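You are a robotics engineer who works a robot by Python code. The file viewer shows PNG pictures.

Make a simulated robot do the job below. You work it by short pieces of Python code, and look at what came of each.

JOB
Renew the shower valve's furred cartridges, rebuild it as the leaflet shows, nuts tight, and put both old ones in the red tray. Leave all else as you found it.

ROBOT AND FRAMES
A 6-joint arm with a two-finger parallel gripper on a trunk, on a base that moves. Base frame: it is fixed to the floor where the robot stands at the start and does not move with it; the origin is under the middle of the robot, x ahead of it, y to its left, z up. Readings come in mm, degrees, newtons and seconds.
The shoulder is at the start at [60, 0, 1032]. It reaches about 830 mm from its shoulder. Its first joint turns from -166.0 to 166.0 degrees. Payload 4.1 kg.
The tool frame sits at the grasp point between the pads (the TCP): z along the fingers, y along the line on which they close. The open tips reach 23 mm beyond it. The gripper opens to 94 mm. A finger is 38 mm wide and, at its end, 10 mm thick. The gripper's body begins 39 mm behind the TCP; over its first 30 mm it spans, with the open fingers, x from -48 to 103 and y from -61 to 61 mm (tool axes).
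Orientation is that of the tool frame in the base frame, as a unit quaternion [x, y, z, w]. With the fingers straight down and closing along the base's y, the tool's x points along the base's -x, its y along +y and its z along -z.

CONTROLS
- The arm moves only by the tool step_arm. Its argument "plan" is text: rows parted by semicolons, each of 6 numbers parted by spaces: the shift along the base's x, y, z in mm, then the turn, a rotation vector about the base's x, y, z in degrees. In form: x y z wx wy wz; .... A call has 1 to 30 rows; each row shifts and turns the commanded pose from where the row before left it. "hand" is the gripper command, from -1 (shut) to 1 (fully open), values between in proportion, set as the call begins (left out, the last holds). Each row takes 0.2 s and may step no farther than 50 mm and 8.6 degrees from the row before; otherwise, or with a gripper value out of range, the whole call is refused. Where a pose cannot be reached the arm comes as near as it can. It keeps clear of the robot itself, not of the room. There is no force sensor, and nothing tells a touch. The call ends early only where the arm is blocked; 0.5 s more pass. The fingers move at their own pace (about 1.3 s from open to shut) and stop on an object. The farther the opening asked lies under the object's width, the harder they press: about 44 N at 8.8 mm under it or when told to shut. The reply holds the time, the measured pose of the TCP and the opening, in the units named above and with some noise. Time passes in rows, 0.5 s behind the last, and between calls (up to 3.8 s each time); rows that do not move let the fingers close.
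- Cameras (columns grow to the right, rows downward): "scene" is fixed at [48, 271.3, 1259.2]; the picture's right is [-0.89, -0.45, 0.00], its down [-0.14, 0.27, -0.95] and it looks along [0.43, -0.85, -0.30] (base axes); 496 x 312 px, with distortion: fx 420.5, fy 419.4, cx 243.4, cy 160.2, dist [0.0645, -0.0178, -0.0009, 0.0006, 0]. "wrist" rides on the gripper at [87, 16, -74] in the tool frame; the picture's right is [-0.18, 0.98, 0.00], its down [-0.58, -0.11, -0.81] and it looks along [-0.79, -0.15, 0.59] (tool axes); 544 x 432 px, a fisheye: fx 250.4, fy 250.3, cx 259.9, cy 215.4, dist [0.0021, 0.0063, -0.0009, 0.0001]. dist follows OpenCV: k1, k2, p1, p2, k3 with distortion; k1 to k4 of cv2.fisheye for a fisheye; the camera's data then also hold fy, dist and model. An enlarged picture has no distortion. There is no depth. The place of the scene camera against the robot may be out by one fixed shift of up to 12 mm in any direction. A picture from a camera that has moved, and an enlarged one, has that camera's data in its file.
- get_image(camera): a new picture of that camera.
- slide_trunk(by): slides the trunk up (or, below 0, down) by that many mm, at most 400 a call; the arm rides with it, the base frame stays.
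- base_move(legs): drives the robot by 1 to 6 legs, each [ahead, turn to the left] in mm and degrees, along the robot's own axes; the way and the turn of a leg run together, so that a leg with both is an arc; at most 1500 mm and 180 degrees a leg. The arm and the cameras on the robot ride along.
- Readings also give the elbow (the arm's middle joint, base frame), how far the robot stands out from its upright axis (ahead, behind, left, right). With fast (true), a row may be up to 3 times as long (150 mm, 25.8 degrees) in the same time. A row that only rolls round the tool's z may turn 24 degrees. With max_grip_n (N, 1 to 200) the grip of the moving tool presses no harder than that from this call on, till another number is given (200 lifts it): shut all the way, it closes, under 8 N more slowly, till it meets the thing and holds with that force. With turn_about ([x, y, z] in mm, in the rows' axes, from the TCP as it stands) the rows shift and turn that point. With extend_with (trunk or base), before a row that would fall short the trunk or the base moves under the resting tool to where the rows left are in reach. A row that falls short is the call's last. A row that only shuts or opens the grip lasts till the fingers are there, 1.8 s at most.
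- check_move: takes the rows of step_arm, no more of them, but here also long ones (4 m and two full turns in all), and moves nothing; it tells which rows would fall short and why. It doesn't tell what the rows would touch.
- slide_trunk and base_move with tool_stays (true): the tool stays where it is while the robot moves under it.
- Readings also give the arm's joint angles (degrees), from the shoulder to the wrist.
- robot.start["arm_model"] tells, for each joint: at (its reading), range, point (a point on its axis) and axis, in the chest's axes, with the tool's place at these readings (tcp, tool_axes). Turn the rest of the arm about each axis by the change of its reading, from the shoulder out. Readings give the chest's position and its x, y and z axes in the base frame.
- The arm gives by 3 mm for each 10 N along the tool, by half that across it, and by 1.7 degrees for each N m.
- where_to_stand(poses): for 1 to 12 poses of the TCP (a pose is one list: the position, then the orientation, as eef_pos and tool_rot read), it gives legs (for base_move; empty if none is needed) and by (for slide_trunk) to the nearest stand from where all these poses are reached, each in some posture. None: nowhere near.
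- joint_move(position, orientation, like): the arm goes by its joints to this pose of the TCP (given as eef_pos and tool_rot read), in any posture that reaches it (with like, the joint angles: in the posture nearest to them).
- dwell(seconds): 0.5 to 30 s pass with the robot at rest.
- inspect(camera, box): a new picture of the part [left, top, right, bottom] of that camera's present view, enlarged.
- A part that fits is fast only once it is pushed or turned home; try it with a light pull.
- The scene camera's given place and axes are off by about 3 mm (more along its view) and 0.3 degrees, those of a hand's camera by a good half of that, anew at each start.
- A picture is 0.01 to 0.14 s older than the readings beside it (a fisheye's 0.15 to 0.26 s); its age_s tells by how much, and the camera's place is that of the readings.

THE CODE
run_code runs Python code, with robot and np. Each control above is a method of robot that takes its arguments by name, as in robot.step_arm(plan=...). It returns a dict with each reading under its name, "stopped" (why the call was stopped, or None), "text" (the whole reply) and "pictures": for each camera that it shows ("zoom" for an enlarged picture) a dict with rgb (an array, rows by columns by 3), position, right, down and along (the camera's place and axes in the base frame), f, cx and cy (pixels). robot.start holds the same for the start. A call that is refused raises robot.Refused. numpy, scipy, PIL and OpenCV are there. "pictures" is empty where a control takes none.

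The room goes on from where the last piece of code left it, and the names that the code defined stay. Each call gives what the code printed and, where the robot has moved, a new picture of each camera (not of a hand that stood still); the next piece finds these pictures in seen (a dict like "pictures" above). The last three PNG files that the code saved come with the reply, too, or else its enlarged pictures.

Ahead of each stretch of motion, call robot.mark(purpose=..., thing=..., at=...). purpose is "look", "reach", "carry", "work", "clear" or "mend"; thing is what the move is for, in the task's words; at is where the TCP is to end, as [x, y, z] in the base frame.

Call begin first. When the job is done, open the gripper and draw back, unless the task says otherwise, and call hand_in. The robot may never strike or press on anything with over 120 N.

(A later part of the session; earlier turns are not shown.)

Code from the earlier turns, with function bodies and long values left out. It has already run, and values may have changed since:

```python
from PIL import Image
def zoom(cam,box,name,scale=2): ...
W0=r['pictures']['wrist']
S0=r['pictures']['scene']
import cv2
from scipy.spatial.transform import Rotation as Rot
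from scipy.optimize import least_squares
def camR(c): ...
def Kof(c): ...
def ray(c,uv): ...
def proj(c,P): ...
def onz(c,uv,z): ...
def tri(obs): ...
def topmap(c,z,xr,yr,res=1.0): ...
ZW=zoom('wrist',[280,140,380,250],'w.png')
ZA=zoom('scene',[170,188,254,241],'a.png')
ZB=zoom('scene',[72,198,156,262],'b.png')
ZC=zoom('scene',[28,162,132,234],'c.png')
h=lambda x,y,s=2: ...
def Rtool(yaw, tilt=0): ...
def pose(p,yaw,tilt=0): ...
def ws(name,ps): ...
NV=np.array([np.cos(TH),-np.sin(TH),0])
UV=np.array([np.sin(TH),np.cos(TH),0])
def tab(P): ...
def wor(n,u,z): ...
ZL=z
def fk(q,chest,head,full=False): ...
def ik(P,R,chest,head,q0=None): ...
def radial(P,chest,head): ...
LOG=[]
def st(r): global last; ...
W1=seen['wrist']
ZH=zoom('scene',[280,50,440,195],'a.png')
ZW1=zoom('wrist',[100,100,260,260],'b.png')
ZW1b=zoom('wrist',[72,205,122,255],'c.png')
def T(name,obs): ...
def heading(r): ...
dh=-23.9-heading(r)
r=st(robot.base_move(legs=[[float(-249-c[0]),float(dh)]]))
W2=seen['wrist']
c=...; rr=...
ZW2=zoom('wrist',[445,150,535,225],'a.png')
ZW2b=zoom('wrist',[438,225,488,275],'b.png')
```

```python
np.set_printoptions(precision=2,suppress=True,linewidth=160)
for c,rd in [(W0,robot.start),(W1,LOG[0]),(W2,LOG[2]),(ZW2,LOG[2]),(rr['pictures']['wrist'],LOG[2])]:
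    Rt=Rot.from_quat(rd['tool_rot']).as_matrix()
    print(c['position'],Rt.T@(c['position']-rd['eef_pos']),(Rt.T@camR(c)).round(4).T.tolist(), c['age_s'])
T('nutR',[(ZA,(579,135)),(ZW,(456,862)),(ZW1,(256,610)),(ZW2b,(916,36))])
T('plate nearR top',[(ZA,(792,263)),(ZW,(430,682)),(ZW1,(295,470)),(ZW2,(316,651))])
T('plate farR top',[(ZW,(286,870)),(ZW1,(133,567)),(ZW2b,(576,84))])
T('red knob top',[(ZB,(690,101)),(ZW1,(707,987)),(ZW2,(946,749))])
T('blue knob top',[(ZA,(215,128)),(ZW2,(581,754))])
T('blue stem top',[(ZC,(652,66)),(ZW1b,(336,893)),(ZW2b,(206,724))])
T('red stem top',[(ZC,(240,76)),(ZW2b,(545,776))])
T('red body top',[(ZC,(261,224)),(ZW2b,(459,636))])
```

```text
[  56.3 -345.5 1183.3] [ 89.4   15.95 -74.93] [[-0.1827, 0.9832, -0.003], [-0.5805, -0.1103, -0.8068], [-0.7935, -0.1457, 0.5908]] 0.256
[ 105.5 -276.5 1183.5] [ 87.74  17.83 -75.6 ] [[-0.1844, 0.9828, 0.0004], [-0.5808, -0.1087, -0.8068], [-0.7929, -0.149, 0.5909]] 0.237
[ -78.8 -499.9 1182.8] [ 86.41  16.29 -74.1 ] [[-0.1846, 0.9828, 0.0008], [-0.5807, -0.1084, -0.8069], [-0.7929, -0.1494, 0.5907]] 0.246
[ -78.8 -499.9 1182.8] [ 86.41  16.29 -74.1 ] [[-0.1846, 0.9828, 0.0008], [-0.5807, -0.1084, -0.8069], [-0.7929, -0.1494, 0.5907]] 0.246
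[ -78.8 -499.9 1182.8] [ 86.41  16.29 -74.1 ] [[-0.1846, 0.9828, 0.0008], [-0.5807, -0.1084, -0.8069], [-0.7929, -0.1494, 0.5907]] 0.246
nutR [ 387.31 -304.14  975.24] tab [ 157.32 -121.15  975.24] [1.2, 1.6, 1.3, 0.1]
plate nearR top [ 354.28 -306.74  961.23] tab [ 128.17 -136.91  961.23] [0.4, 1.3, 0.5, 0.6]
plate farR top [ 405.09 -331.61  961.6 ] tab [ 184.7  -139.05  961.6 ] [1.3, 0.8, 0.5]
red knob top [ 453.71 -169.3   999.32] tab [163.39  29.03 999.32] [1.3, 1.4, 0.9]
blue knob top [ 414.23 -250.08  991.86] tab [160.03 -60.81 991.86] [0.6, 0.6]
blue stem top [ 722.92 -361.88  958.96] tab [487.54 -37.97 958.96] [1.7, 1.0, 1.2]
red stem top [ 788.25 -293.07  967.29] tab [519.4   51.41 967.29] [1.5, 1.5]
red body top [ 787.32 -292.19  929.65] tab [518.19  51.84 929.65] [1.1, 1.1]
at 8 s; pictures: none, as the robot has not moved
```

```python
from scipy.spatial.transform import Slerp
from scipy.ndimage import gaussian_filter1d
CP=np.array([-6.3,-549.9,1108.1]); CR=Rtool(-23.95)
RES=[]
def path(wps,blend=15,vmax=42,acc=13,wmax=8.0,vend=None):
    """wps: list of (P,R or None). returns list of poses, one per row"""
    Ps=[CP.copy()]; Rs=[CR]
    for P,R in wps: Ps.append(np.array(P,float)); Rs.append(Rs[-1] if R is None else R)
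    k=vmax/wmax
    L=[max(np.linalg.norm(Ps[i+1]-Ps[i]),k*np.degrees((Rs[i+1]*Rs[i].inv()).magnitude()),1e-3) for i in range(len(Ps)-1)]
    S=np.r_[0,np.cumsum(L)]; ds=0.25
    pad=int(4*blend/ds)+1 if len(L)>1 else 0
    s=np.linspace(0,S[-1],int(S[-1]/ds)+2)
    X=np.stack([np.interp(s,S,[p[j] for p in Ps]) for j in range(3)],1)
    Q=Slerp(S,Rot.concatenate(Rs))(np.clip(s,0,S[-1])).as_quat()
    for i in range(1,len(Q)):
        if Q[i]@Q[i-1]<0: Q[i]*=-1
    Y=np.c_[X,Q]
    if pad and blend>0:
        Yp=np.pad(Y,((pad,pad),(0,0)),mode='reflect',reflect_type='odd'); Y=gaussian_filter1d(Yp,blend/2/ds,axis=0)[pad:-pad]
    X=Y[:,:3]; RR=Rot.from_quat(Y[:,3:])
    dl=np.maximum(np.linalg.norm(np.diff(X,axis=0),axis=1),k*np.degrees((RR[1:]*RR[:-1].inv()).magnitude()))+1e-9
    s=np.r_[0,np.cumsum(dl)]
    v=np.minimum(vmax,np.minimum(np.sqrt(2*acc*s),np.sqrt(2*acc*(s[-1]-s)))); v=np.maximum(v,0.5)
    if vend: v=np.where(s[-1]-s<vend[0],np.minimum(v,vend[1]),np.minimum(v,np.sqrt(vend[1]**2+2*acc*np.maximum(s[-1]-s-vend[0],0))))
    t=np.r_[0,np.cumsum(dl/((v[1:]+v[:-1])/2))]; N=max(1,int(np.ceil(t[-1]-0.1)))
    tt=np.linspace(0,t[-1],N+1)[1:]
    out=[]
    for a in tt:
        y=np.array([np.interp(a,t,Y[:,j]) for j in range(7)]); out.append((y[:3],Rot.from_quat(y[3:])))
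    out[-1]=(Ps[-1],Rs[-1]); return out
def rows(poses):
    p,R=CP.copy(),CR; o=[]
    for P,Q in poses:
        d=np.round(P-p,3); w=np.round((Q*R.inv()).as_rotvec(degrees=True),4)
        o.append(' '.join('%g'%(x+0.0) for x in np.r_[d,w])); p=p+d; R=Rot.from_rotvec(w,degrees=True)*R
    return '; '.join(o),p,R
def chk(poses):
    pl,_,_=rows(poses[:30]); r=robot.check_move(plan=pl); print(len(poses),'rows:',r['text'][:600])
def run(poses,hand=None,quiet=False,**kw):
    global CP,CR,last
    for i in range(0,len(poses),30):
        pl,p,R=rows(poses[i:i+30])
        if hand is not None: kw['hand']=float(hand)
        r=robot.step_arm(plan=pl,**kw); CP,CR=p,R; last=r
        e=np.array(r['eef_pos'])-CP; w=(Rot.from_quat(r['tool_rot'])*CR.inv()).as_rotvec(degrees=True)
        RES.append(dict(cp=CP.copy(),cr=CR,e=e,w=w,g=r['grip_width'],q=r['joint angles'],t=r['t']))
        if not quiet or r['stopped']: print('t %.1f'%r['t'],'cmd tab',tab(CP).round(1),'err(n,u,z)',np.array([e@NV,e@UV,e[2]]).round(1),'rot err',w.round(2),'grip',r['grip_width'],'q',np.round(r['joint angles']).astype(int),'chest z',r['chest position'][2],'STOP %s'%r['stopped'] if r['stopped'] else '')
        if r['stopped']: print(r['text']); raise RuntimeError('stopped')
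    return r
def hv(w): return float(np.clip(w/94.2*2-1,-1,1))
def hold(n=1): return [(CP.copy(),CR)]*n
def mark(p,t,at): robot.mark(purpose=p,thing=t,at=[round(float(x),1) for x in at])
YV=-26.3; RV=Rtool(YV)
P_RK=np.array([454,-169.5,999.])
ps=path([(wor(70,-250,1100),None),(P_RK+[0,0,62],RV)],blend=120)
print([tab(p).round().tolist() for p,_ in ps]); chk(ps)
```

```text
[[-99.0, -500.0, 1108.0], [-89.0, -484.0, 1107.0], [-71.0, -458.0, 1107.0], [-48.0, -425.0, 1106.0], [-25.0, -391.0, 1104.0], [-3.0, -357.0, 1103.0], [20.0, -323.0, 1102.0], [42.0, -288.0, 1100.0], [62.0, -252.0, 1098.0], [79.0, -216.0, 1094.0], [94.0, -178.0, 1090.0], [107.0, -139.0, 1084.0], [120.0, -101.0, 1079.0], [133.0, -62.0, 1074.0], [146.0, -24.0, 1068.0], [156.0, 5.0, 1064.0], [162.0, 23.0, 1062.0], [164.0, 29.0, 1061.0]]
18 rows: every row is in reach
at 8 s; pictures: scene, wrist
```

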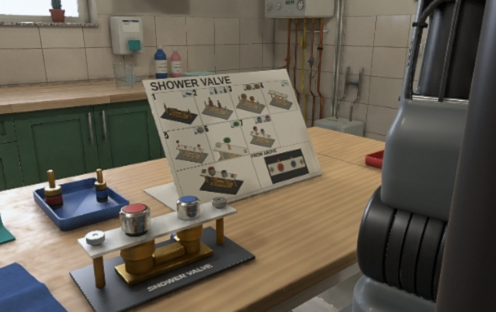

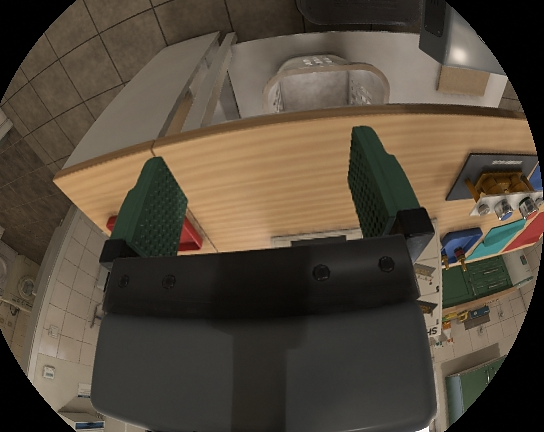

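```python
ZFL=zoom('wrist',[115,145,205,265],'x.png'); ZFR=zoom('wrist',[325,115,435,245],'x.png')
mark('reach','red knob',P_RK+[0,0,1])
r=run(ps,hand=hv(60))
Z3=zoom('wrist',[150,70,390,260],'a.png')
```

```text
t 12.0 cmd tab [ 163.7   29.  1061. ] err(n,u,z) [-1.  -1.4 -1.5] rot err [-0.14 -0.09  0.06] grip 60.2 q [-26   6   0 108   0  66  28] chest z 1031.4
at 12 s; pictures: scene, wrist, x.png, a.png
```

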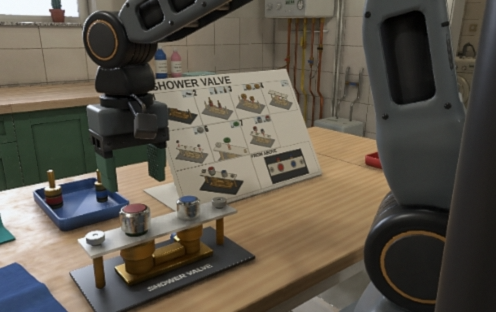

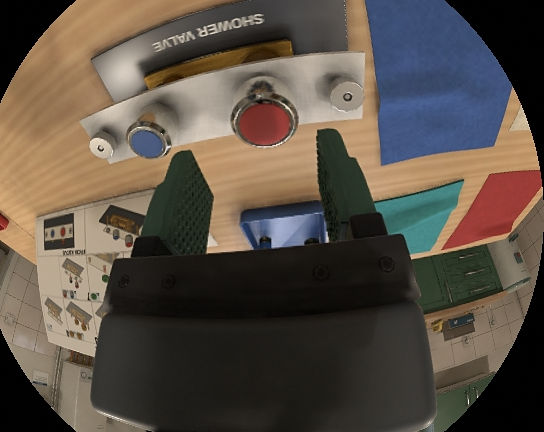

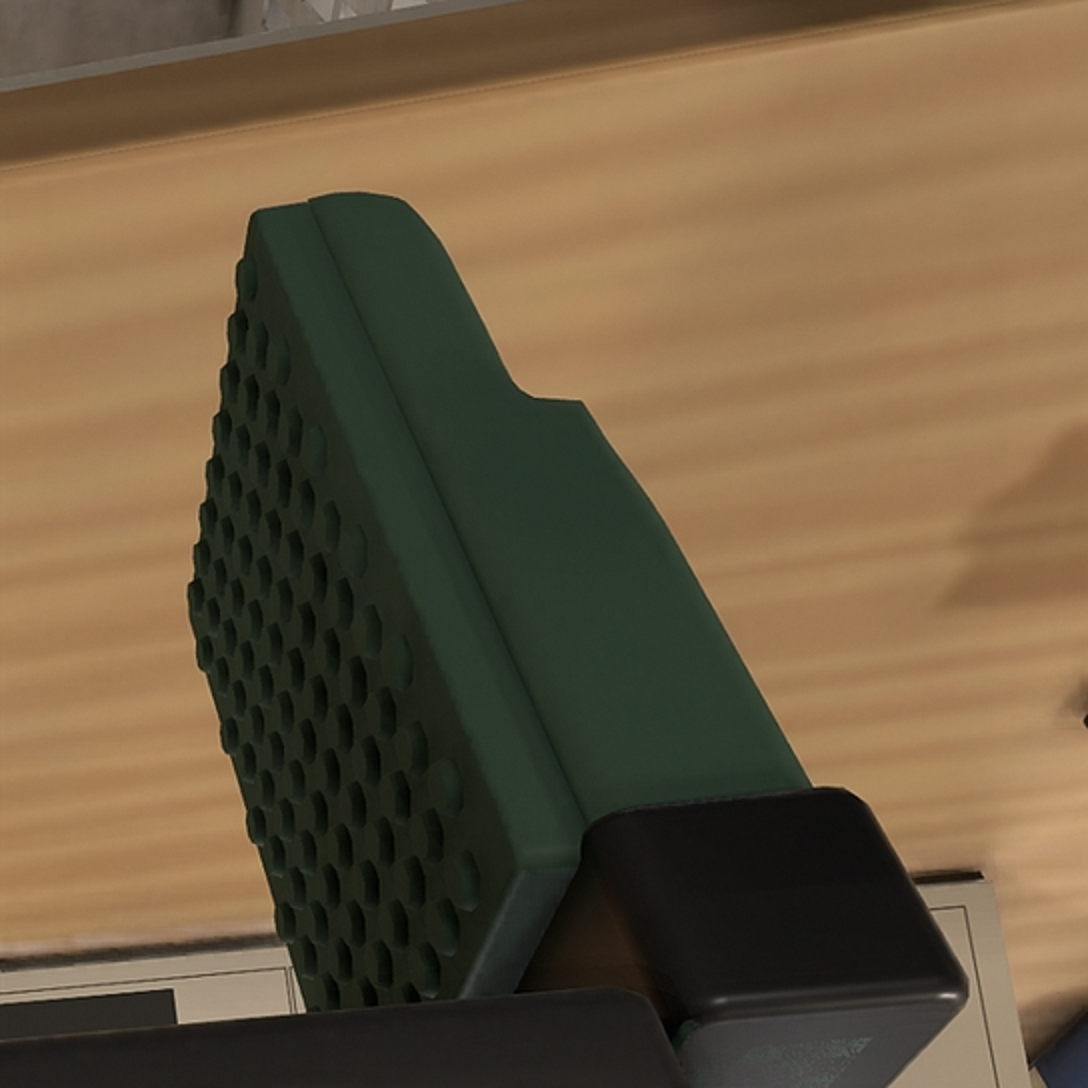

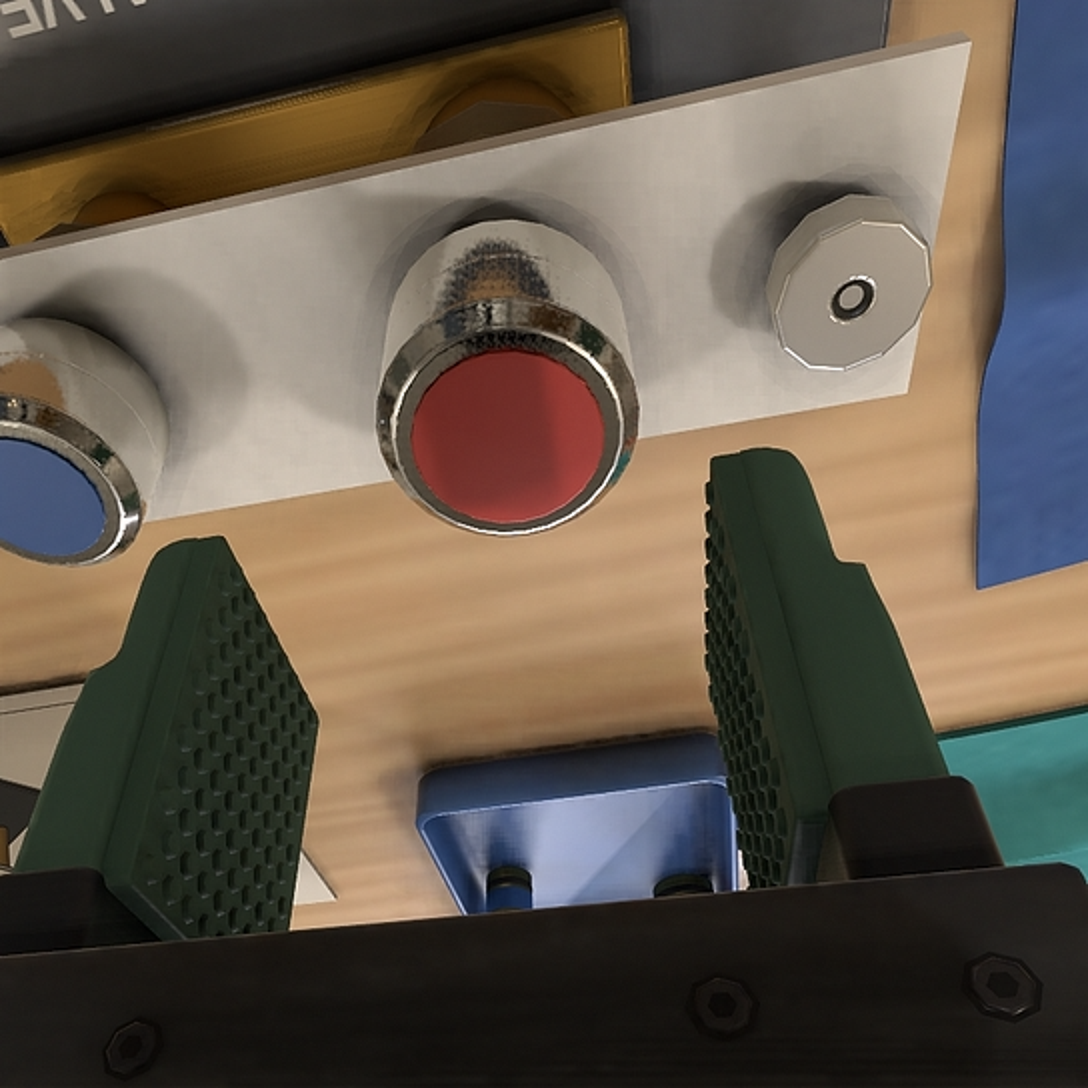

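```python
W3=seen['wrist']; R3=last
Z3a=zoom('wrist',[75,95,185,175],'a.png')
Z3b=zoom('wrist',[225,40,375,160],'b.png')
ZF3=zoom('wrist',[130,115,390,270],'x.png')
def intool(c,rd):
    Rt=Rot.from_quat(rd['tool_rot']).as_matrix(); return Rt.T@(c['position']-rd['eef_pos']),Rt.T@camR(c)
print(intool(W3,R3))
HE_R=Rot.concatenate([Rot.from_matrix(intool(c,rd)[1]) for c,rd in [(W0,robot.start),(W1,LOG[0]),(W2,LOG[2]),(W3,R3)]]).mean().as_matrix(); HE_t=np.array([87.,16,-74])
def recam(c,pos,R):
    d=dict(c); d['position']=np.array(pos,float); d['right'],d['down'],d['along']=R[:,0],R[:,1],R[:,2]; return d
def toolcam(c): return recam(c,HE_t,HE_R)
def overlay(c,curves,name,s=2,crop=None):
    im=np.array(Image.fromarray(c['rgb']).resize((c['rgb'].shape[1]*s,c['rgb'].shape[0]*s),Image.BICUBIC))
    cols=[(255,0,255),(0,255,0),(255,255,0),(0,255,255),(255,60,0)]
    for i,cv in enumerate(curves):
        uv=(proj(c,cv).reshape(-1,2)+0.5)*s-0.5
        if len(uv)==1: cv2.drawMarker(im,tuple(int(round(x)) for x in uv[0]),cols[i%5],cv2.MARKER_CROSS,12,1)
        else: cv2.polylines(im,[np.round(uv*16).astype(np.int32)],False,cols[i%5],1,cv2.LINE_AA,4)
    if crop: im=im[crop[1]:crop[3],crop[0]:crop[2]]
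    Image.fromarray(im).save(name)
def pads(w): return [np.array([[19,s*w/2,-23],[19,s*w/2,23],[-19,s*w/2,23],[-19,s*w/2,-23]]) for s in (1,-1)]
overlay(toolcam(ZF3),pads(60.2),'c.png')
```

```text
(array([ 87.25,  16.22, -74.23]), array([[-0.18, -0.58, -0.79],
       [ 0.98, -0.11, -0.15],
       [ 0.  , -0.81,  0.59]]))
at 12 s; pictures: b.png, x.png, c.png
```

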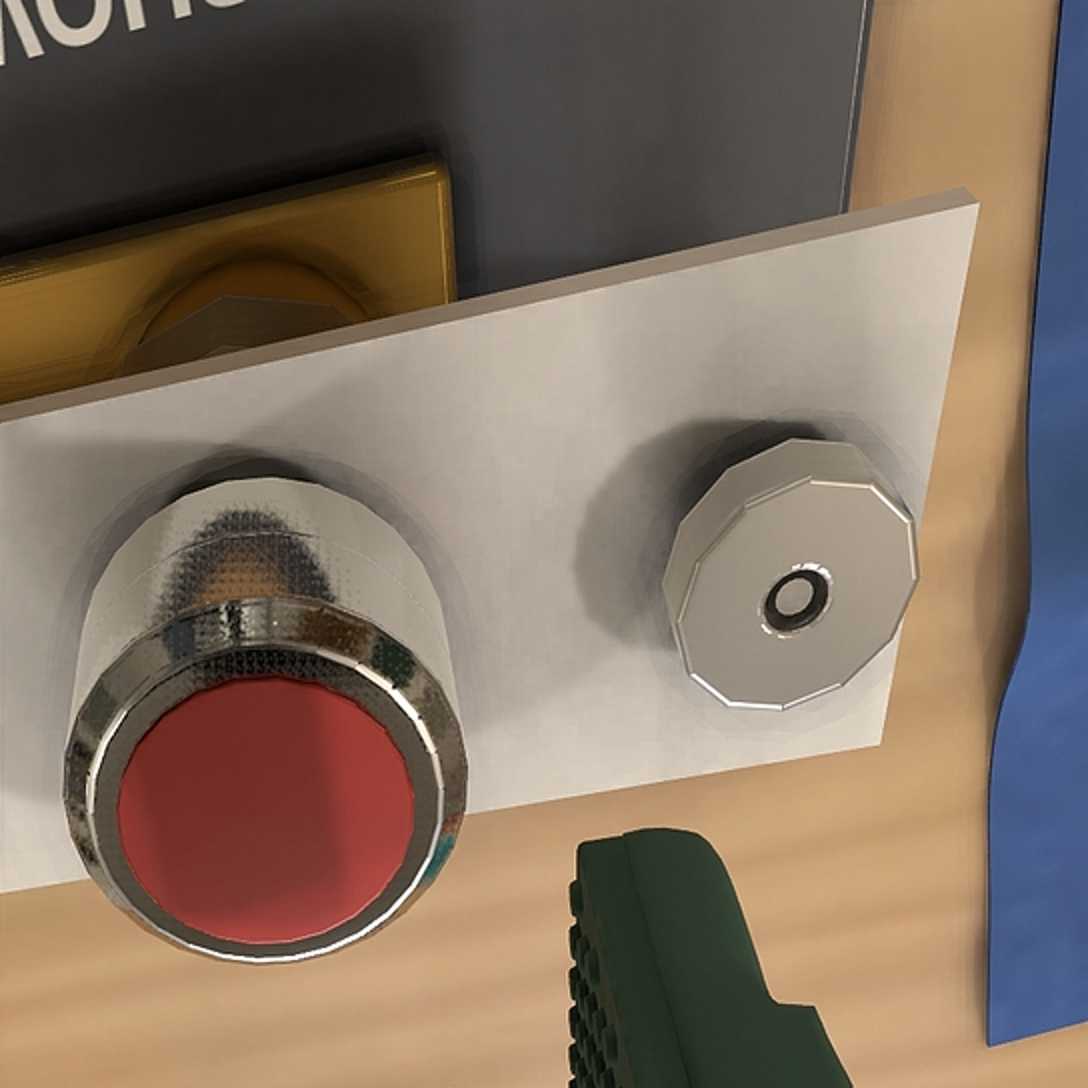

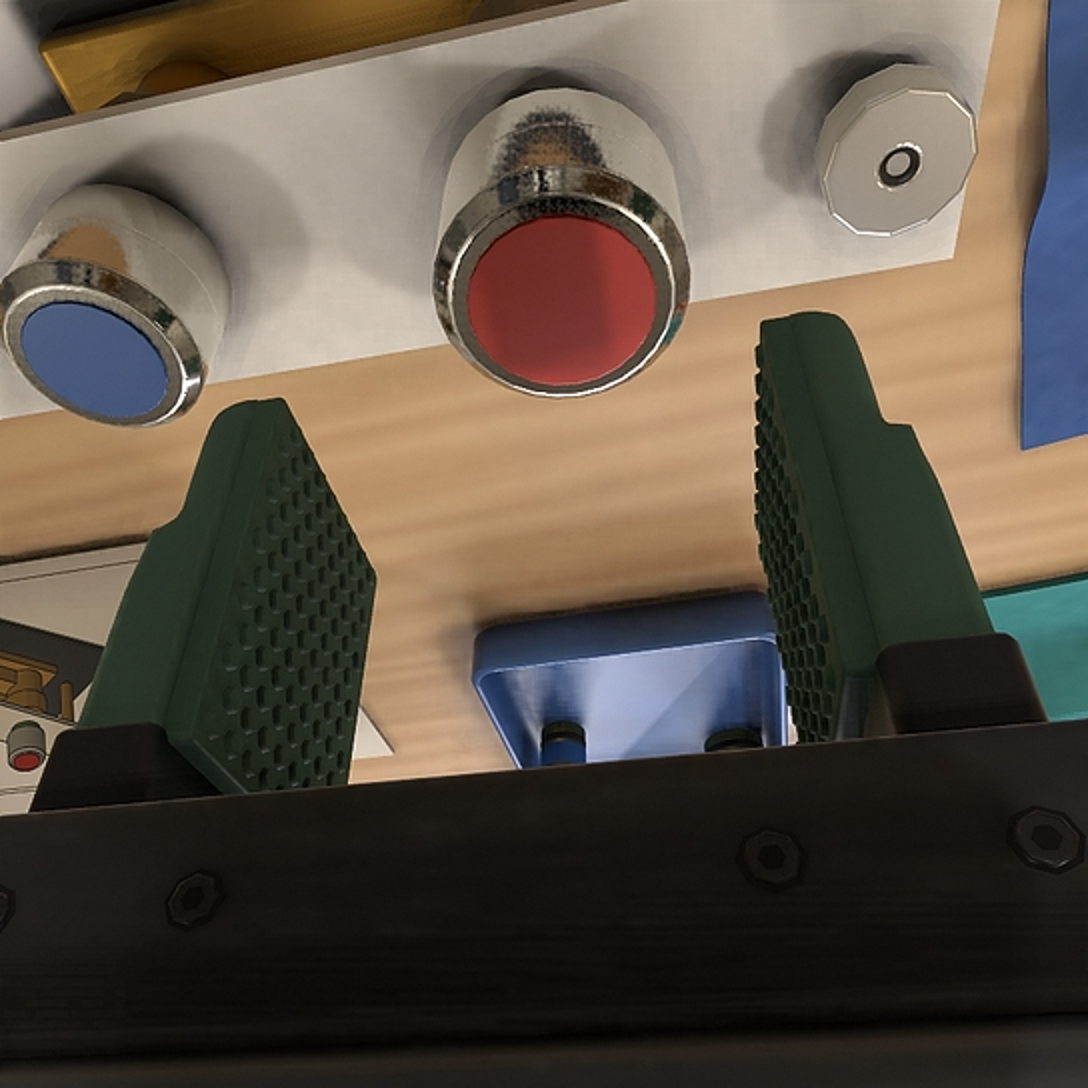

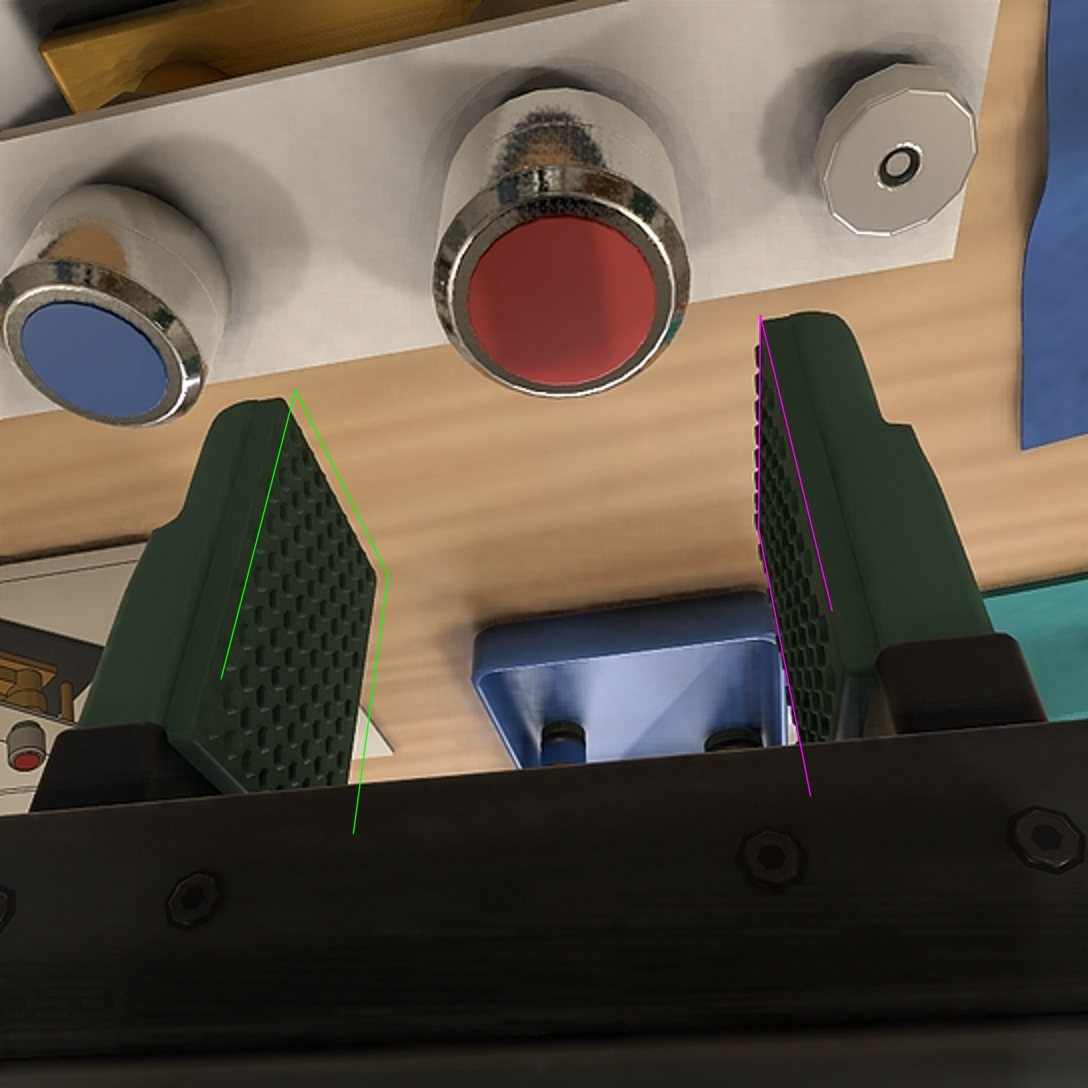

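View /workdir/runs/start0/a.png

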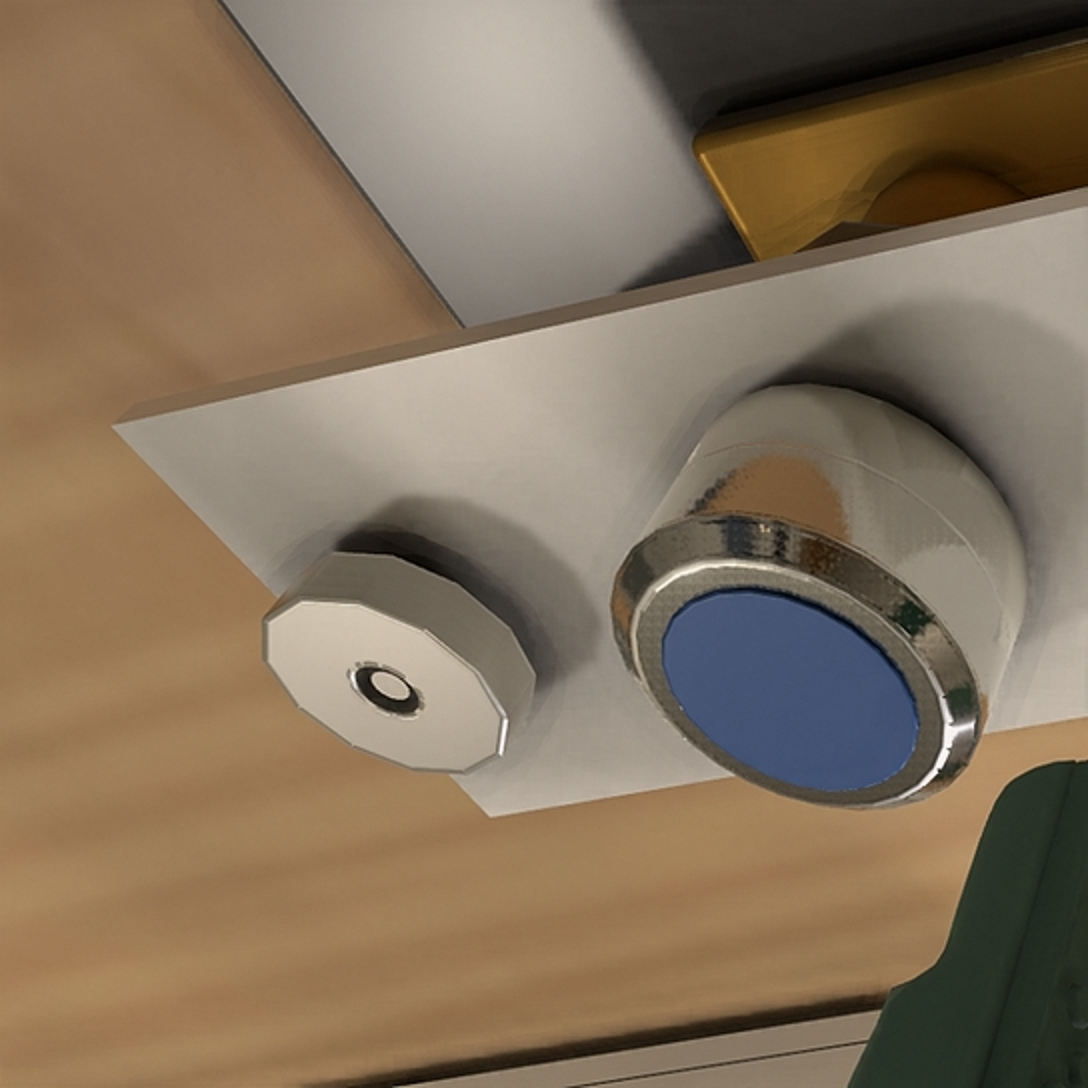

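```python
ZS3=zoom('scene',[85,135,185,240],'b.png')
Image.fromarray(ZFL['rgb']).resize((1088,1088),Image.BICUBIC).save('c.png')
```

```text
at 12 s; pictures: b.png, c.png
```

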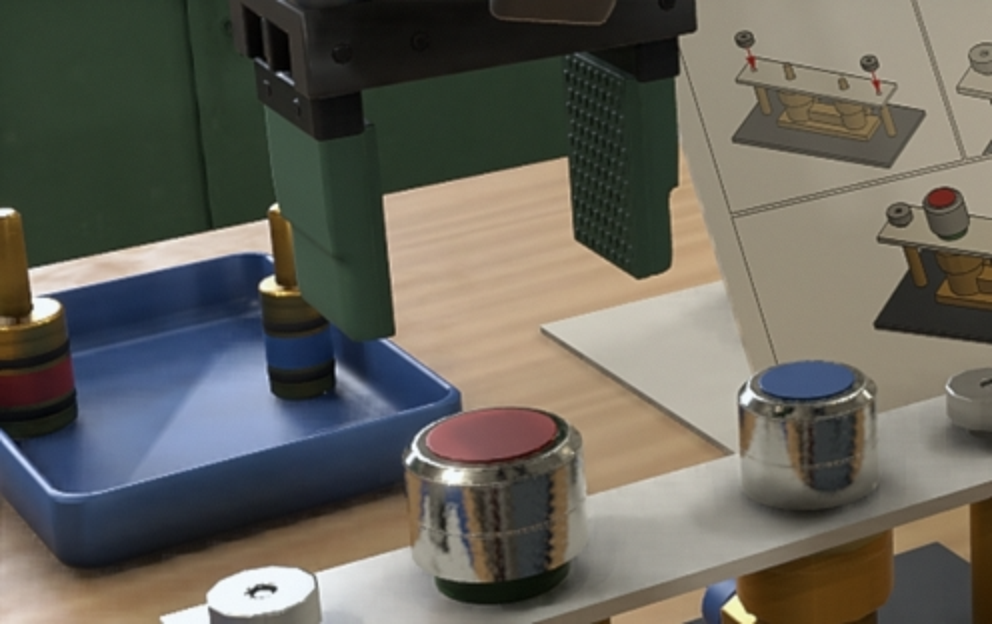

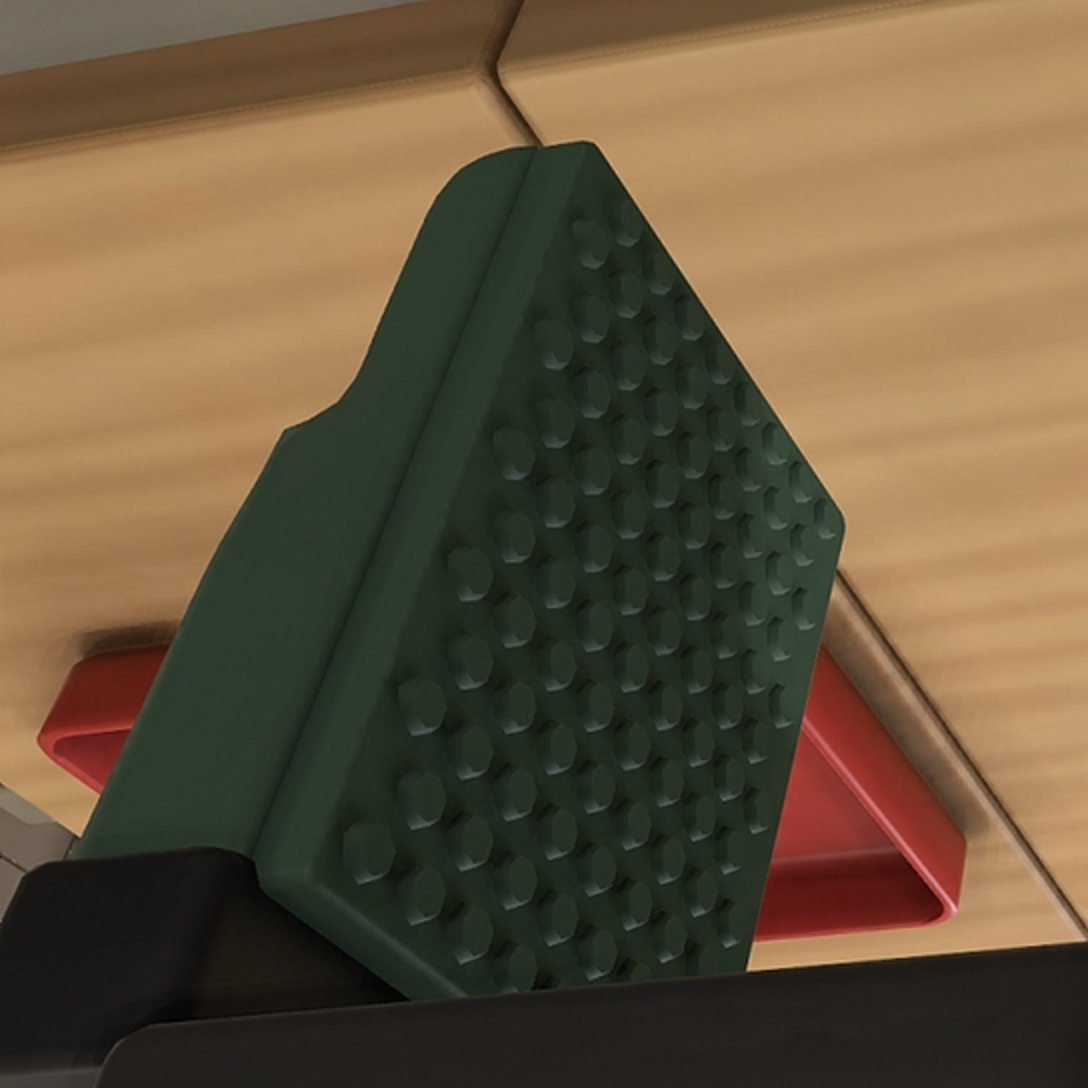

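```python
def loc(c,uv):  # unit ray in camera axes
    return camR(c).T@ray(c,uv)
VIEWS={}; OBS=[]; FOBS=[]; SOBS=[]
def addview(name,c,rd,extra=None):
    Rr=Rot.from_quat(rd['tool_rot']); Rc=Rot.from_matrix(camR(c)@HE_R0.T)
    R=Rot.concatenate([Rr,Rc]).mean(); p2=c['position']-Rc.apply(HE_t0)
    VIEWS[name]=(0.75*np.array(rd['eef_pos'])+0.25*p2,R)
HE_R0=HE_R.copy(); HE_t0=np.array([87.2,16.3,-74.4])
addview('W0',W0,robot.start); addview('W1',W1,LOG[0]); addview('W2',W2,LOG[2]); addview('W3',W3,R3)
def ob(pt,view,c,p,sig=2.0,s=2): OBS.append((pt,view,loc(c,h(*p,s)),np.hypot(sig/s/c['f'],0.0003)))
for pt,l in {
 'nutR':[('S',ZA,(579,135)),('W0',ZW,(456,862)),('W1',ZW1,(256,610)),('W2',ZW2b,(916,36)),('W3',Z3a,(386,688))],
 'nutL':[('S',ZB,(312,357)),('W1',ZW1,(847,999)),('W3',Z3b,(796,599))],
 'pNR':[('S',ZA,(792,263)),('W0',ZW,(430,682)),('W1',ZW1,(295,470)),('W2',ZW2,(316,651)),('W3',Z3a,(111,426))],
 'pNRb':[('S',ZA,(792,293)),('W0',ZW,(428,660)),('W1',ZW1,(301,453)),('W3',Z3a,(133,404))],
 'pFR':[('W0',ZW,(286,870)),('W1',ZW1,(133,567)),('W2',ZW2b,(576,84)),('W3',Z3a,(492,817))],
 'pNL':[('S',ZB,(274,561)),('W1',ZW1,(949,960)),('W3',Z3b,(979,204))],
 'pNLb':[('S',ZB,(277,591)),('W1',ZW1,(949,946)),('W3',Z3b,(964,187))],
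 'pFL':[('S',ZB,(146,402)),('W3',Z3b,(880,744))],
 'rk':[('S',ZB,(690,101)),('W1',ZW1,(707,987)),('W2',ZW2,(946,749)),('W3',Z3b,(266,814))],
 'bk':[('S',ZA,(215,128)),('W2',ZW2,(581,754)),('W3',Z3a,(790,693))],
 'baseFR':[('S',ZA,(472,450)),('W0',ZW,(141,687)),('W1',ZW1,(131,414)),('W2',ZW2,(8,675))],
 'baseNR':[('W0',ZW,(437,205)),('W1',ZW1,(484,172))],
 'brNR':[('W0',ZW,(606,475)),('W1',ZW1,(529,444)),('W2',ZW2,(334,517)),('W3',Z3a,(703,152))],
 'bstem':[('S',ZC,(652,66)),('W1',ZW1b,(336,893)),('W2',ZW2b,(206,724))],
 'rstem':[('S',ZC,(240,76)),('W2',ZW2b,(545,776))],
 }.items():
    for v,c,p in l: ob(pt,v,c,p)
for f,sgn,w,c,p in [('f1',-1,94.2,ZFL,(287,429)),('f1',1,94.2,ZFR,(582,401)),('f1',-1,60.2,ZF3,(155,531)),('f1',1,60.2,ZF3,(910,425)),
                    ('f2',-1,94.2,ZFL,(538,147)),('f2',1,94.2,ZFR,(309,202)),('f2',-1,60.2,ZF3,(258,401)),('f2',1,60.2,ZF3,(790,316)),
                    ('tipN',-1,94.2,ZFL,(593,141)),('tipN',1,94.2,ZFR,(253,210)),('tipN',-1,60.2,ZF3,(284,398)),('tipN',1,60.2,ZF3,(762,321)),
                    ('tipF',-1,94.2,ZFL,(847,522)),('tipF',-1,60.2,ZF3,(378,577))]:
    FOBS.append((f,sgn,w,loc(c,h(*p)),np.hypot(1.2/c['f'],0.0004)))
for f,sgn,w,v,c,p in [('tipN',-1,60.2,'W3',ZS3,(638,277)),('tipF',-1,60.2,'W3',ZS3,(575,237)),('tipN',1,60.2,'W3',ZS3,(395,334))]:
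    SOBS.append((f,sgn,w,v,loc(c,h(*p)),np.hypot(1.5/c['f'],0.0003)))
SC_R0=camR(S0); SC_t0=S0['position'].astype(float)
def BA(verbose=True):
    global HE_R,HE_t,SC_R,SC_t,PT,VP,FP
    vn=list(VIEWS); pn=sorted({o[0] for o in OBS}); fn=['f1','f2','tipN','tipF']
    def cams(x):
        hR=HE_R0@Rot.from_rotvec(x[3:6]).as_matrix(); ht=HE_t0+x[:3]
        C={'S':(SC_t0+x[6:9],SC_R0@Rot.from_rotvec(x[9:12]).as_matrix())}; TP={}
        for i,v in enumerate(vn):
            d=x[12+6*i:18+6*i]; p=VIEWS[v][0]+d[:3]; R=(Rot.from_rotvec(d[3:])*VIEWS[v][1]).as_matrix()
            TP[v]=(p,R); C[v]=(p+R@ht,R@hR)
        return hR,ht,C,TP
    o0=12+6*len(vn); o1=o0+3*len(pn)
    x0=np.zeros(o1+12); _,_,C,_=cams(x0)
    for j,p in enumerate(pn):
        A=np.zeros((3,3)); b=np.zeros(3)
        for o in OBS:
            if o[0]==p: d=C[o[1]][1]@o[2]; M=np.eye(3)-np.outer(d,d); A+=M; b+=M@C[o[1]][0]
        x0[o0+3*j:o0+3*j+3]=np.linalg.solve(A+1e-9*np.eye(3),b)
    x0[o1:]=[19,13,0,19,3,23,19,.7,23,-19,.7,23]
    def er(P,c,d,s):
        q=c[1].T@(P-c[0]); q/=np.linalg.norm(q); return (q-d)/s
    def f(x):
        hR,ht,C,TP=cams(x); P=dict(zip(pn,x[o0:o1].reshape(-1,3))); F=dict(zip(fn,x[o1:].reshape(-1,3)))
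        r=[er(P[p],C[v],d,s) for p,v,d,s in OBS]
        r+=[er(F[k]*[1,sg,1]+[0,sg*w/2,0],(ht,hR),d,s) for k,sg,w,d,s in FOBS]
        r+=[er(TP[v][0]+TP[v][1]@(F[k]*[1,sg,1]+[0,sg*w/2,0]),C['S'],d,s) for k,sg,w,v,d,s in SOBS]
        r+=[x[:3]/1.5,x[3:6]/0.003,x[6:9]/8,x[9:12]/0.006]
        r+=[x[12+6*i:18+6*i]/np.array([.5,.5,.5,.0012,.0012,.0012]) for i in range(len(vn))]
        a,b=F['tipN'],F['tipF']
        r+=[[(a[0]+b[0])/0.4,(a[1]-b[1])/0.1,(a[2]-b[2])/0.2,(a[2]-22.8)/0.6,(a[0]-18.5)/0.6]]
        r+=[g(P) for g in CONS]
        return np.concatenate(r)
    s=least_squares(f,x0,loss='soft_l1',f_scale=2,x_scale='jac'); x=s.x
    HE_R,HE_t,C,VP=cams(x); SC_t,SC_R=C['S']; PT=dict(zip(pn,x[o0:o1].reshape(-1,3))); FP=dict(zip(fn,x[o1:].reshape(-1,3)))
    sd=np.sqrt(np.diag(np.linalg.pinv(s.jac.T@s.jac)))
    if verbose:
        print('cost',s.cost,len(s.fun)); print('HE',HE_t,'+-',sd[:3],np.degrees(x[3:6]),'scene',x[6:9],np.degrees(x[9:12]))
        for i,v in enumerate(vn): print(v,x[12+6*i:15+6*i],np.degrees(x[15+6*i:18+6*i]))
        for j,p in enumerate(pn): print(p,PT[p],'tab',tab(PT[p]),'+-',sd[o0+3*j:o0+3*j+3])
        print(FP)
        rr=np.linalg.norm(s.fun[:3*(len(OBS)+len(FOBS)+len(SOBS))].reshape(-1,3),axis=1)
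        print('worst',[((OBS+FOBS+SOBS)[i][:2],round(rr[i],1)) for i in np.argsort(-rr)[:6]])
CONS=[lambda P:np.array([P['pNR'][2]-P['pFR'][2],P['pNR'][2]-P['pNL'][2],P['pNR'][2]-P['pFL'][2],P['nutR'][2]-P['nutL'][2],P['baseFR'][2]-P['baseNR'][2]])/0.15]
BA()
```

```text
cost 13.813630073929847 250
HE [ 86.28  16.69 -72.58] +- [0.48 0.22 0.75] [-0.12 -0.04 -0.06] scene [ 1.54 -3.7  -5.29] [ 0.03 -0.21 -0.09]
W0 [-0.13 -0.22 -0.08] [-0.01  0.02 -0.02]
W1 [0.12 0.71 0.05] [ 0.04 -0.01  0.04]
W2 [-0.08 -0.03 -0.13] [-0.02 -0.   -0.  ]
W3 [ 0.09 -0.35  0.18] [-0.04  0.03  0.01]
baseFR [ 442.09 -354.89  887.32] tab [ 227.97 -145.35  887.32] +- [1.02 0.69 1.14]
baseNR [ 319.23 -295.47  887.33] tab [  91.57 -140.81  887.33] +- [0.87 0.57 1.15]
bk [ 415.67 -249.26  989.13] tab [161.01 -59.49 989.13] +- [0.65 0.72 0.97]
brNR [ 382.25 -264.71  896.18] tab [136.72 -87.15 896.18] +- [0.7  0.56 1.  ]
bstem [ 725.23 -360.83  956.61] tab [489.23 -36.07 956.61] +- [2.24 0.93 1.37]
nutL [ 481.05 -114.37  972.58] tab [166.14  90.33 972.58] +- [0.77 0.59 0.88]
nutR [ 389.87 -303.42  972.55] tab [ 159.37 -119.45  972.55] +- [0.63 0.54 0.88]
pFL [ 514.62 -111.84  958.48] tab [195.8  106.24 958.48] +- [0.87 0.64 0.89]
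pFR [ 408.97 -331.03  958.51] tab [ 188.01 -136.96  958.51] +- [0.68 0.57 0.88]
pNL [462.43 -86.78 958.49] tab [137.93 108.01 958.49] +- [0.75 0.63 0.88]
pNLb [462.41 -86.8  953.62] tab [137.93 107.98 953.62] +- [0.78 0.63 0.98]
pNR [ 356.66 -306.15  958.49] tab [ 130.12 -135.4   958.49] +- [0.62 0.52 0.87]
pNRb [ 356.58 -306.03  953.83] tab [ 129.99 -135.32  953.83] +- [0.64 0.52 0.9 ]
rk [ 454.47 -168.13  997.03] tab [163.62  30.41 997.03] +- [0.73 0.55 0.95]
rstem [ 790.03 -292.45  964.51] tab [520.77  52.7  964.51] +- [2.5  1.11 1.46]
{'f1': array([18.84, 12.5 ,  0.51]), 'f2': array([18.89,  3.65, 21.96]), 'tipN': array([18.41,  0.45, 22.52]), 'tipF': array([-18.53,   0.44,  22.51])}
worst [(('tipN', 1), np.float64(1.6)), (('rk', 'W1'), np.float64(1.2)), (('nutL', 'W1'), np.float64(1.2)), (('pNR', 'W1'), np.float64(1.2)), (('nutR', 'W1'), np.float64(1.1)), (('pNLb', 'W1'), np.float64(0.9))]
at 12 s; pictures: none, as the robot has not moved
```

```python
def scam(c): return recam(c,SC_t,SC_R)
def wcam(c,tp): p,R=tp; R=R.as_matrix() if isinstance(R,Rot) else R; return recam(c,p+R@HE_t,R@HE_R)
def circ(c,r,z=None,n=72,ph=0):
    a=np.linspace(0,2*np.pi,n+1)+np.radians(ph); return np.stack([c[0]+r*np.cos(a),c[1]+r*np.sin(a),np.full(n+1,c[2] if z is None else z)],1)
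def axis_pt(c,uv,A):
    "ray against the vertical axis through A: signed side distance and height at closest approach"
    d=ray(c,uv); o=c['position']; t=((A[:2]-o[:2])@d[:2])/(d[:2]@d[:2]); P=o+t*d
    return float(np.cross(np.r_[d[:2],0]/np.linalg.norm(d[:2]),np.r_[P[:2]-A[:2],0])[2]),float(P[2])
def front_z(c,uv,A,r):
    d=ray(c,uv); o=c['position']; m=o[:2]-A[:2]; a=d[:2]@d[:2]; b=m@d[:2]; D=b*b-a*(m@m-r*r)
    t=(-b-np.sqrt(max(D,0)))/a; return float(o[2]+t*d[2])
cb,ca,cc=scam(ZB),scam(ZA),scam(ZC)
rk,bk,nL,nR=PT['rk'],PT['bk'],PT['nutL'],PT['nutR']
print('rk sides',[axis_pt(cb,h(*p),rk) for p in [(545,150),(559,298),(843,125),(849,265)]])
print('rk bottom',front_z(cb,h(706,344),rk,20),'ring',[axis_pt(cb,h(*p),rk) for p in [(597,345),(821,320)]],front_z(cb,h(712,378),rk,15.5))
print('bk sides',[axis_pt(ca,h(*p),bk) for p in [(78,170),(82,325),(355,160),(360,320)]],'bottom',front_z(ca,h(222,385),bk,17.5))
print('nutR',[axis_pt(ca,h(*p),nR) for p in [(490,150),(491,195),(669,140),(669,185),(530,230),(634,228)]],front_z(ca,h(581,229),nR,12),front_z(ca,h(582,245),nR,7))
print('brass b',[axis_pt(ca,h(*p),bk) for p in [(75,540),(387,520),(114,610),(355,600)]],front_z(ca,h(235,617),bk,20))
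print('brass r',[axis_pt(cb,h(*p),rk) for p in [(556,520),(892,500),(585,610),(866,590)]],front_z(cb,h(725,603),rk,23))
print('post',[axis_pt(ca,h(*p),nR) for p in [(539,450),(632,450)]])
rs,bs=PT['rstem'],PT['bstem']
print('red cart',[axis_pt(cc,h(*p),rs) for p in [(218,100),(271,100),(192,245),(333,225),(352,370),(261,224)]],front_z(cc,h(290,405),rs,16))
print('blue cart',[axis_pt(cc,h(*p),bs) for p in [(632,100),(682,100),(617,195),(716,185),(633,330),(730,325),(666,179)]],front_z(cc,h(682,350),bs,12))
c=wcam(ZW,VP['W0']); print('table z from base corner',axis_pt(c,h(441,176),PT['baseNR']))
print('W3 tool',VP['W3'][0]-CP,(Rot.from_matrix(VP['W3'][1])*CR.inv()).as_rotvec(degrees=True))
```

```text
rk sides [(21.797966620504596, 992.2285318396114), (21.841537857362, 967.5308373437754), (-22.249483678532656, 990.9697111635832), (-21.62388305664839, 967.283986371732)]
rk bottom 966.3828301687288 ring [(16.943369389216755, 958.715648066899), (-16.77494676651984, 958.3213137658438)] 958.3562772064738
bk sides [(18.840896521992143, 984.2529723079158), (19.389777935430583, 961.0726213186255), (-18.913512741721398, 983.4745061895883), (-18.86636367502752, 959.3157538011645)] bottom 958.7768826657518
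nutR [(13.030144256265395, 970.79224979687), (13.044360617829831, 963.7035527090646), (-12.948064252694586, 971.6861681702219), (-12.866005742850898, 964.5897868520922), (7.494244616104989, 957.9323811804074), (-7.675804872031393, 957.8383353460562)] 963.1951603771763 958.4458927416312
brass b [(21.902719918789092, 928.309787905334), (-21.72112625813412, 928.2637124852912), (17.004778232114106, 916.8252078919477), (-16.840532600980648, 915.8542913226352)] 924.9278087917844
brass r [(25.45629174968974, 930.0486963967217), (-25.620620296834787, 925.7545359670723), (22.461064667909298, 913.5696249204403), (-20.592623889599054, 910.1469887722785)] 924.1487189587831
post [(6.875035120308319, 922.4341105136623), (-6.888459946180664, 922.0128715412902)]
red cart [(5.571471837422698, 959.3238936000805), (-6.039239319633048, 957.5560123331843), (15.959760246149811, 923.4808509228869), (-15.929530185703864, 923.3136170931043), (-15.674873423687924, 884.3737121541823), (0.11117344716108823, 926.1951659269153)] 884.1313485397752
blue cart [(5.5890015217681075, 948.1905718598293), (-6.267652982763229, 946.7783602669479), (11.652523027836642, 923.4813029740183), (-12.26835649189283, 923.1195325278502), (11.480086986917229, 886.512818874985), (-12.120707733759833, 884.5212257466137), (-0.42363073814954766, 926.2073382873541)] 884.129823821434
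table z from base corner (1.6578382956287099, 880.9260093369487)
W3 tool [-1.47 -1.27 -1.39] [-0.18 -0.    0.06]
at 12 s; pictures: none, as the robot has not moved
```

```python
CP=CP+np.array([-1.2,-1.2,-1.3]); CR=Rot.from_rotvec([-0.1,-0.03,0.04],degrees=True)*CR; RES.clear()
YV=-25.75; RV=Rtool(YV)
AX=np.array([np.sin(np.radians(25.75)),np.cos(np.radians(25.75)),0]); VC=(PT['nutL']+PT['nutR'])/2
def at(P,z): return np.array([P[0],P[1],z],float)
A_R=VC+45*AX+[-0.25,0.1,0]; A_B=VC-45*AX+[-0.1,0.1,0]; A_NL=PT['nutL'].copy(); A_NR=PT['nutR'].copy(); ZT=881.2
mark('reach','red knob',at(A_R,996))
run(path([(at(A_R,996),RV)],vmax=25,acc=8))
G={}
G['rk_open']=zoom('wrist',[150,70,390,260],'a.png')
run(hold(),hand=-1)
G['rk']=zoom('wrist',[150,70,390,260],'b.png')
mark('work','red knob',at(A_R,1006))
run(path([(at(A_R,1006),RV)],vmax=4,acc=3))
z=zoom('scene',[60,170,270,312],'c.png')
```

```text
t 13.7 cmd tab [163.9  30.4 996. ] err(n,u,z) [2.3 1.  0.1] rot err [-0.14 -0.09 -0.49] grip 60.2 q [-26  11   0 113   0  56  29] chest z 1031.4 
t 14.9 cmd tab [163.9  30.4 996. ] err(n,u,z) [2.2 0.7 1.3] rot err [0.05 0.22 0.21] grip 42.9 q [-26  11   0 113   0  56  28] chest z 1031.5 
t 16.0 cmd tab [ 163.9   30.4 1006. ] err(n,u,z) [0.5 0.8 1.4] rot err [-0.09  0.14  0.21] grip 42.9 q [-26  10   0 112   0  58  28] chest z 1031.4
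at 16 s; pictures: scene, wrist, a.png, b.png, c.png
```

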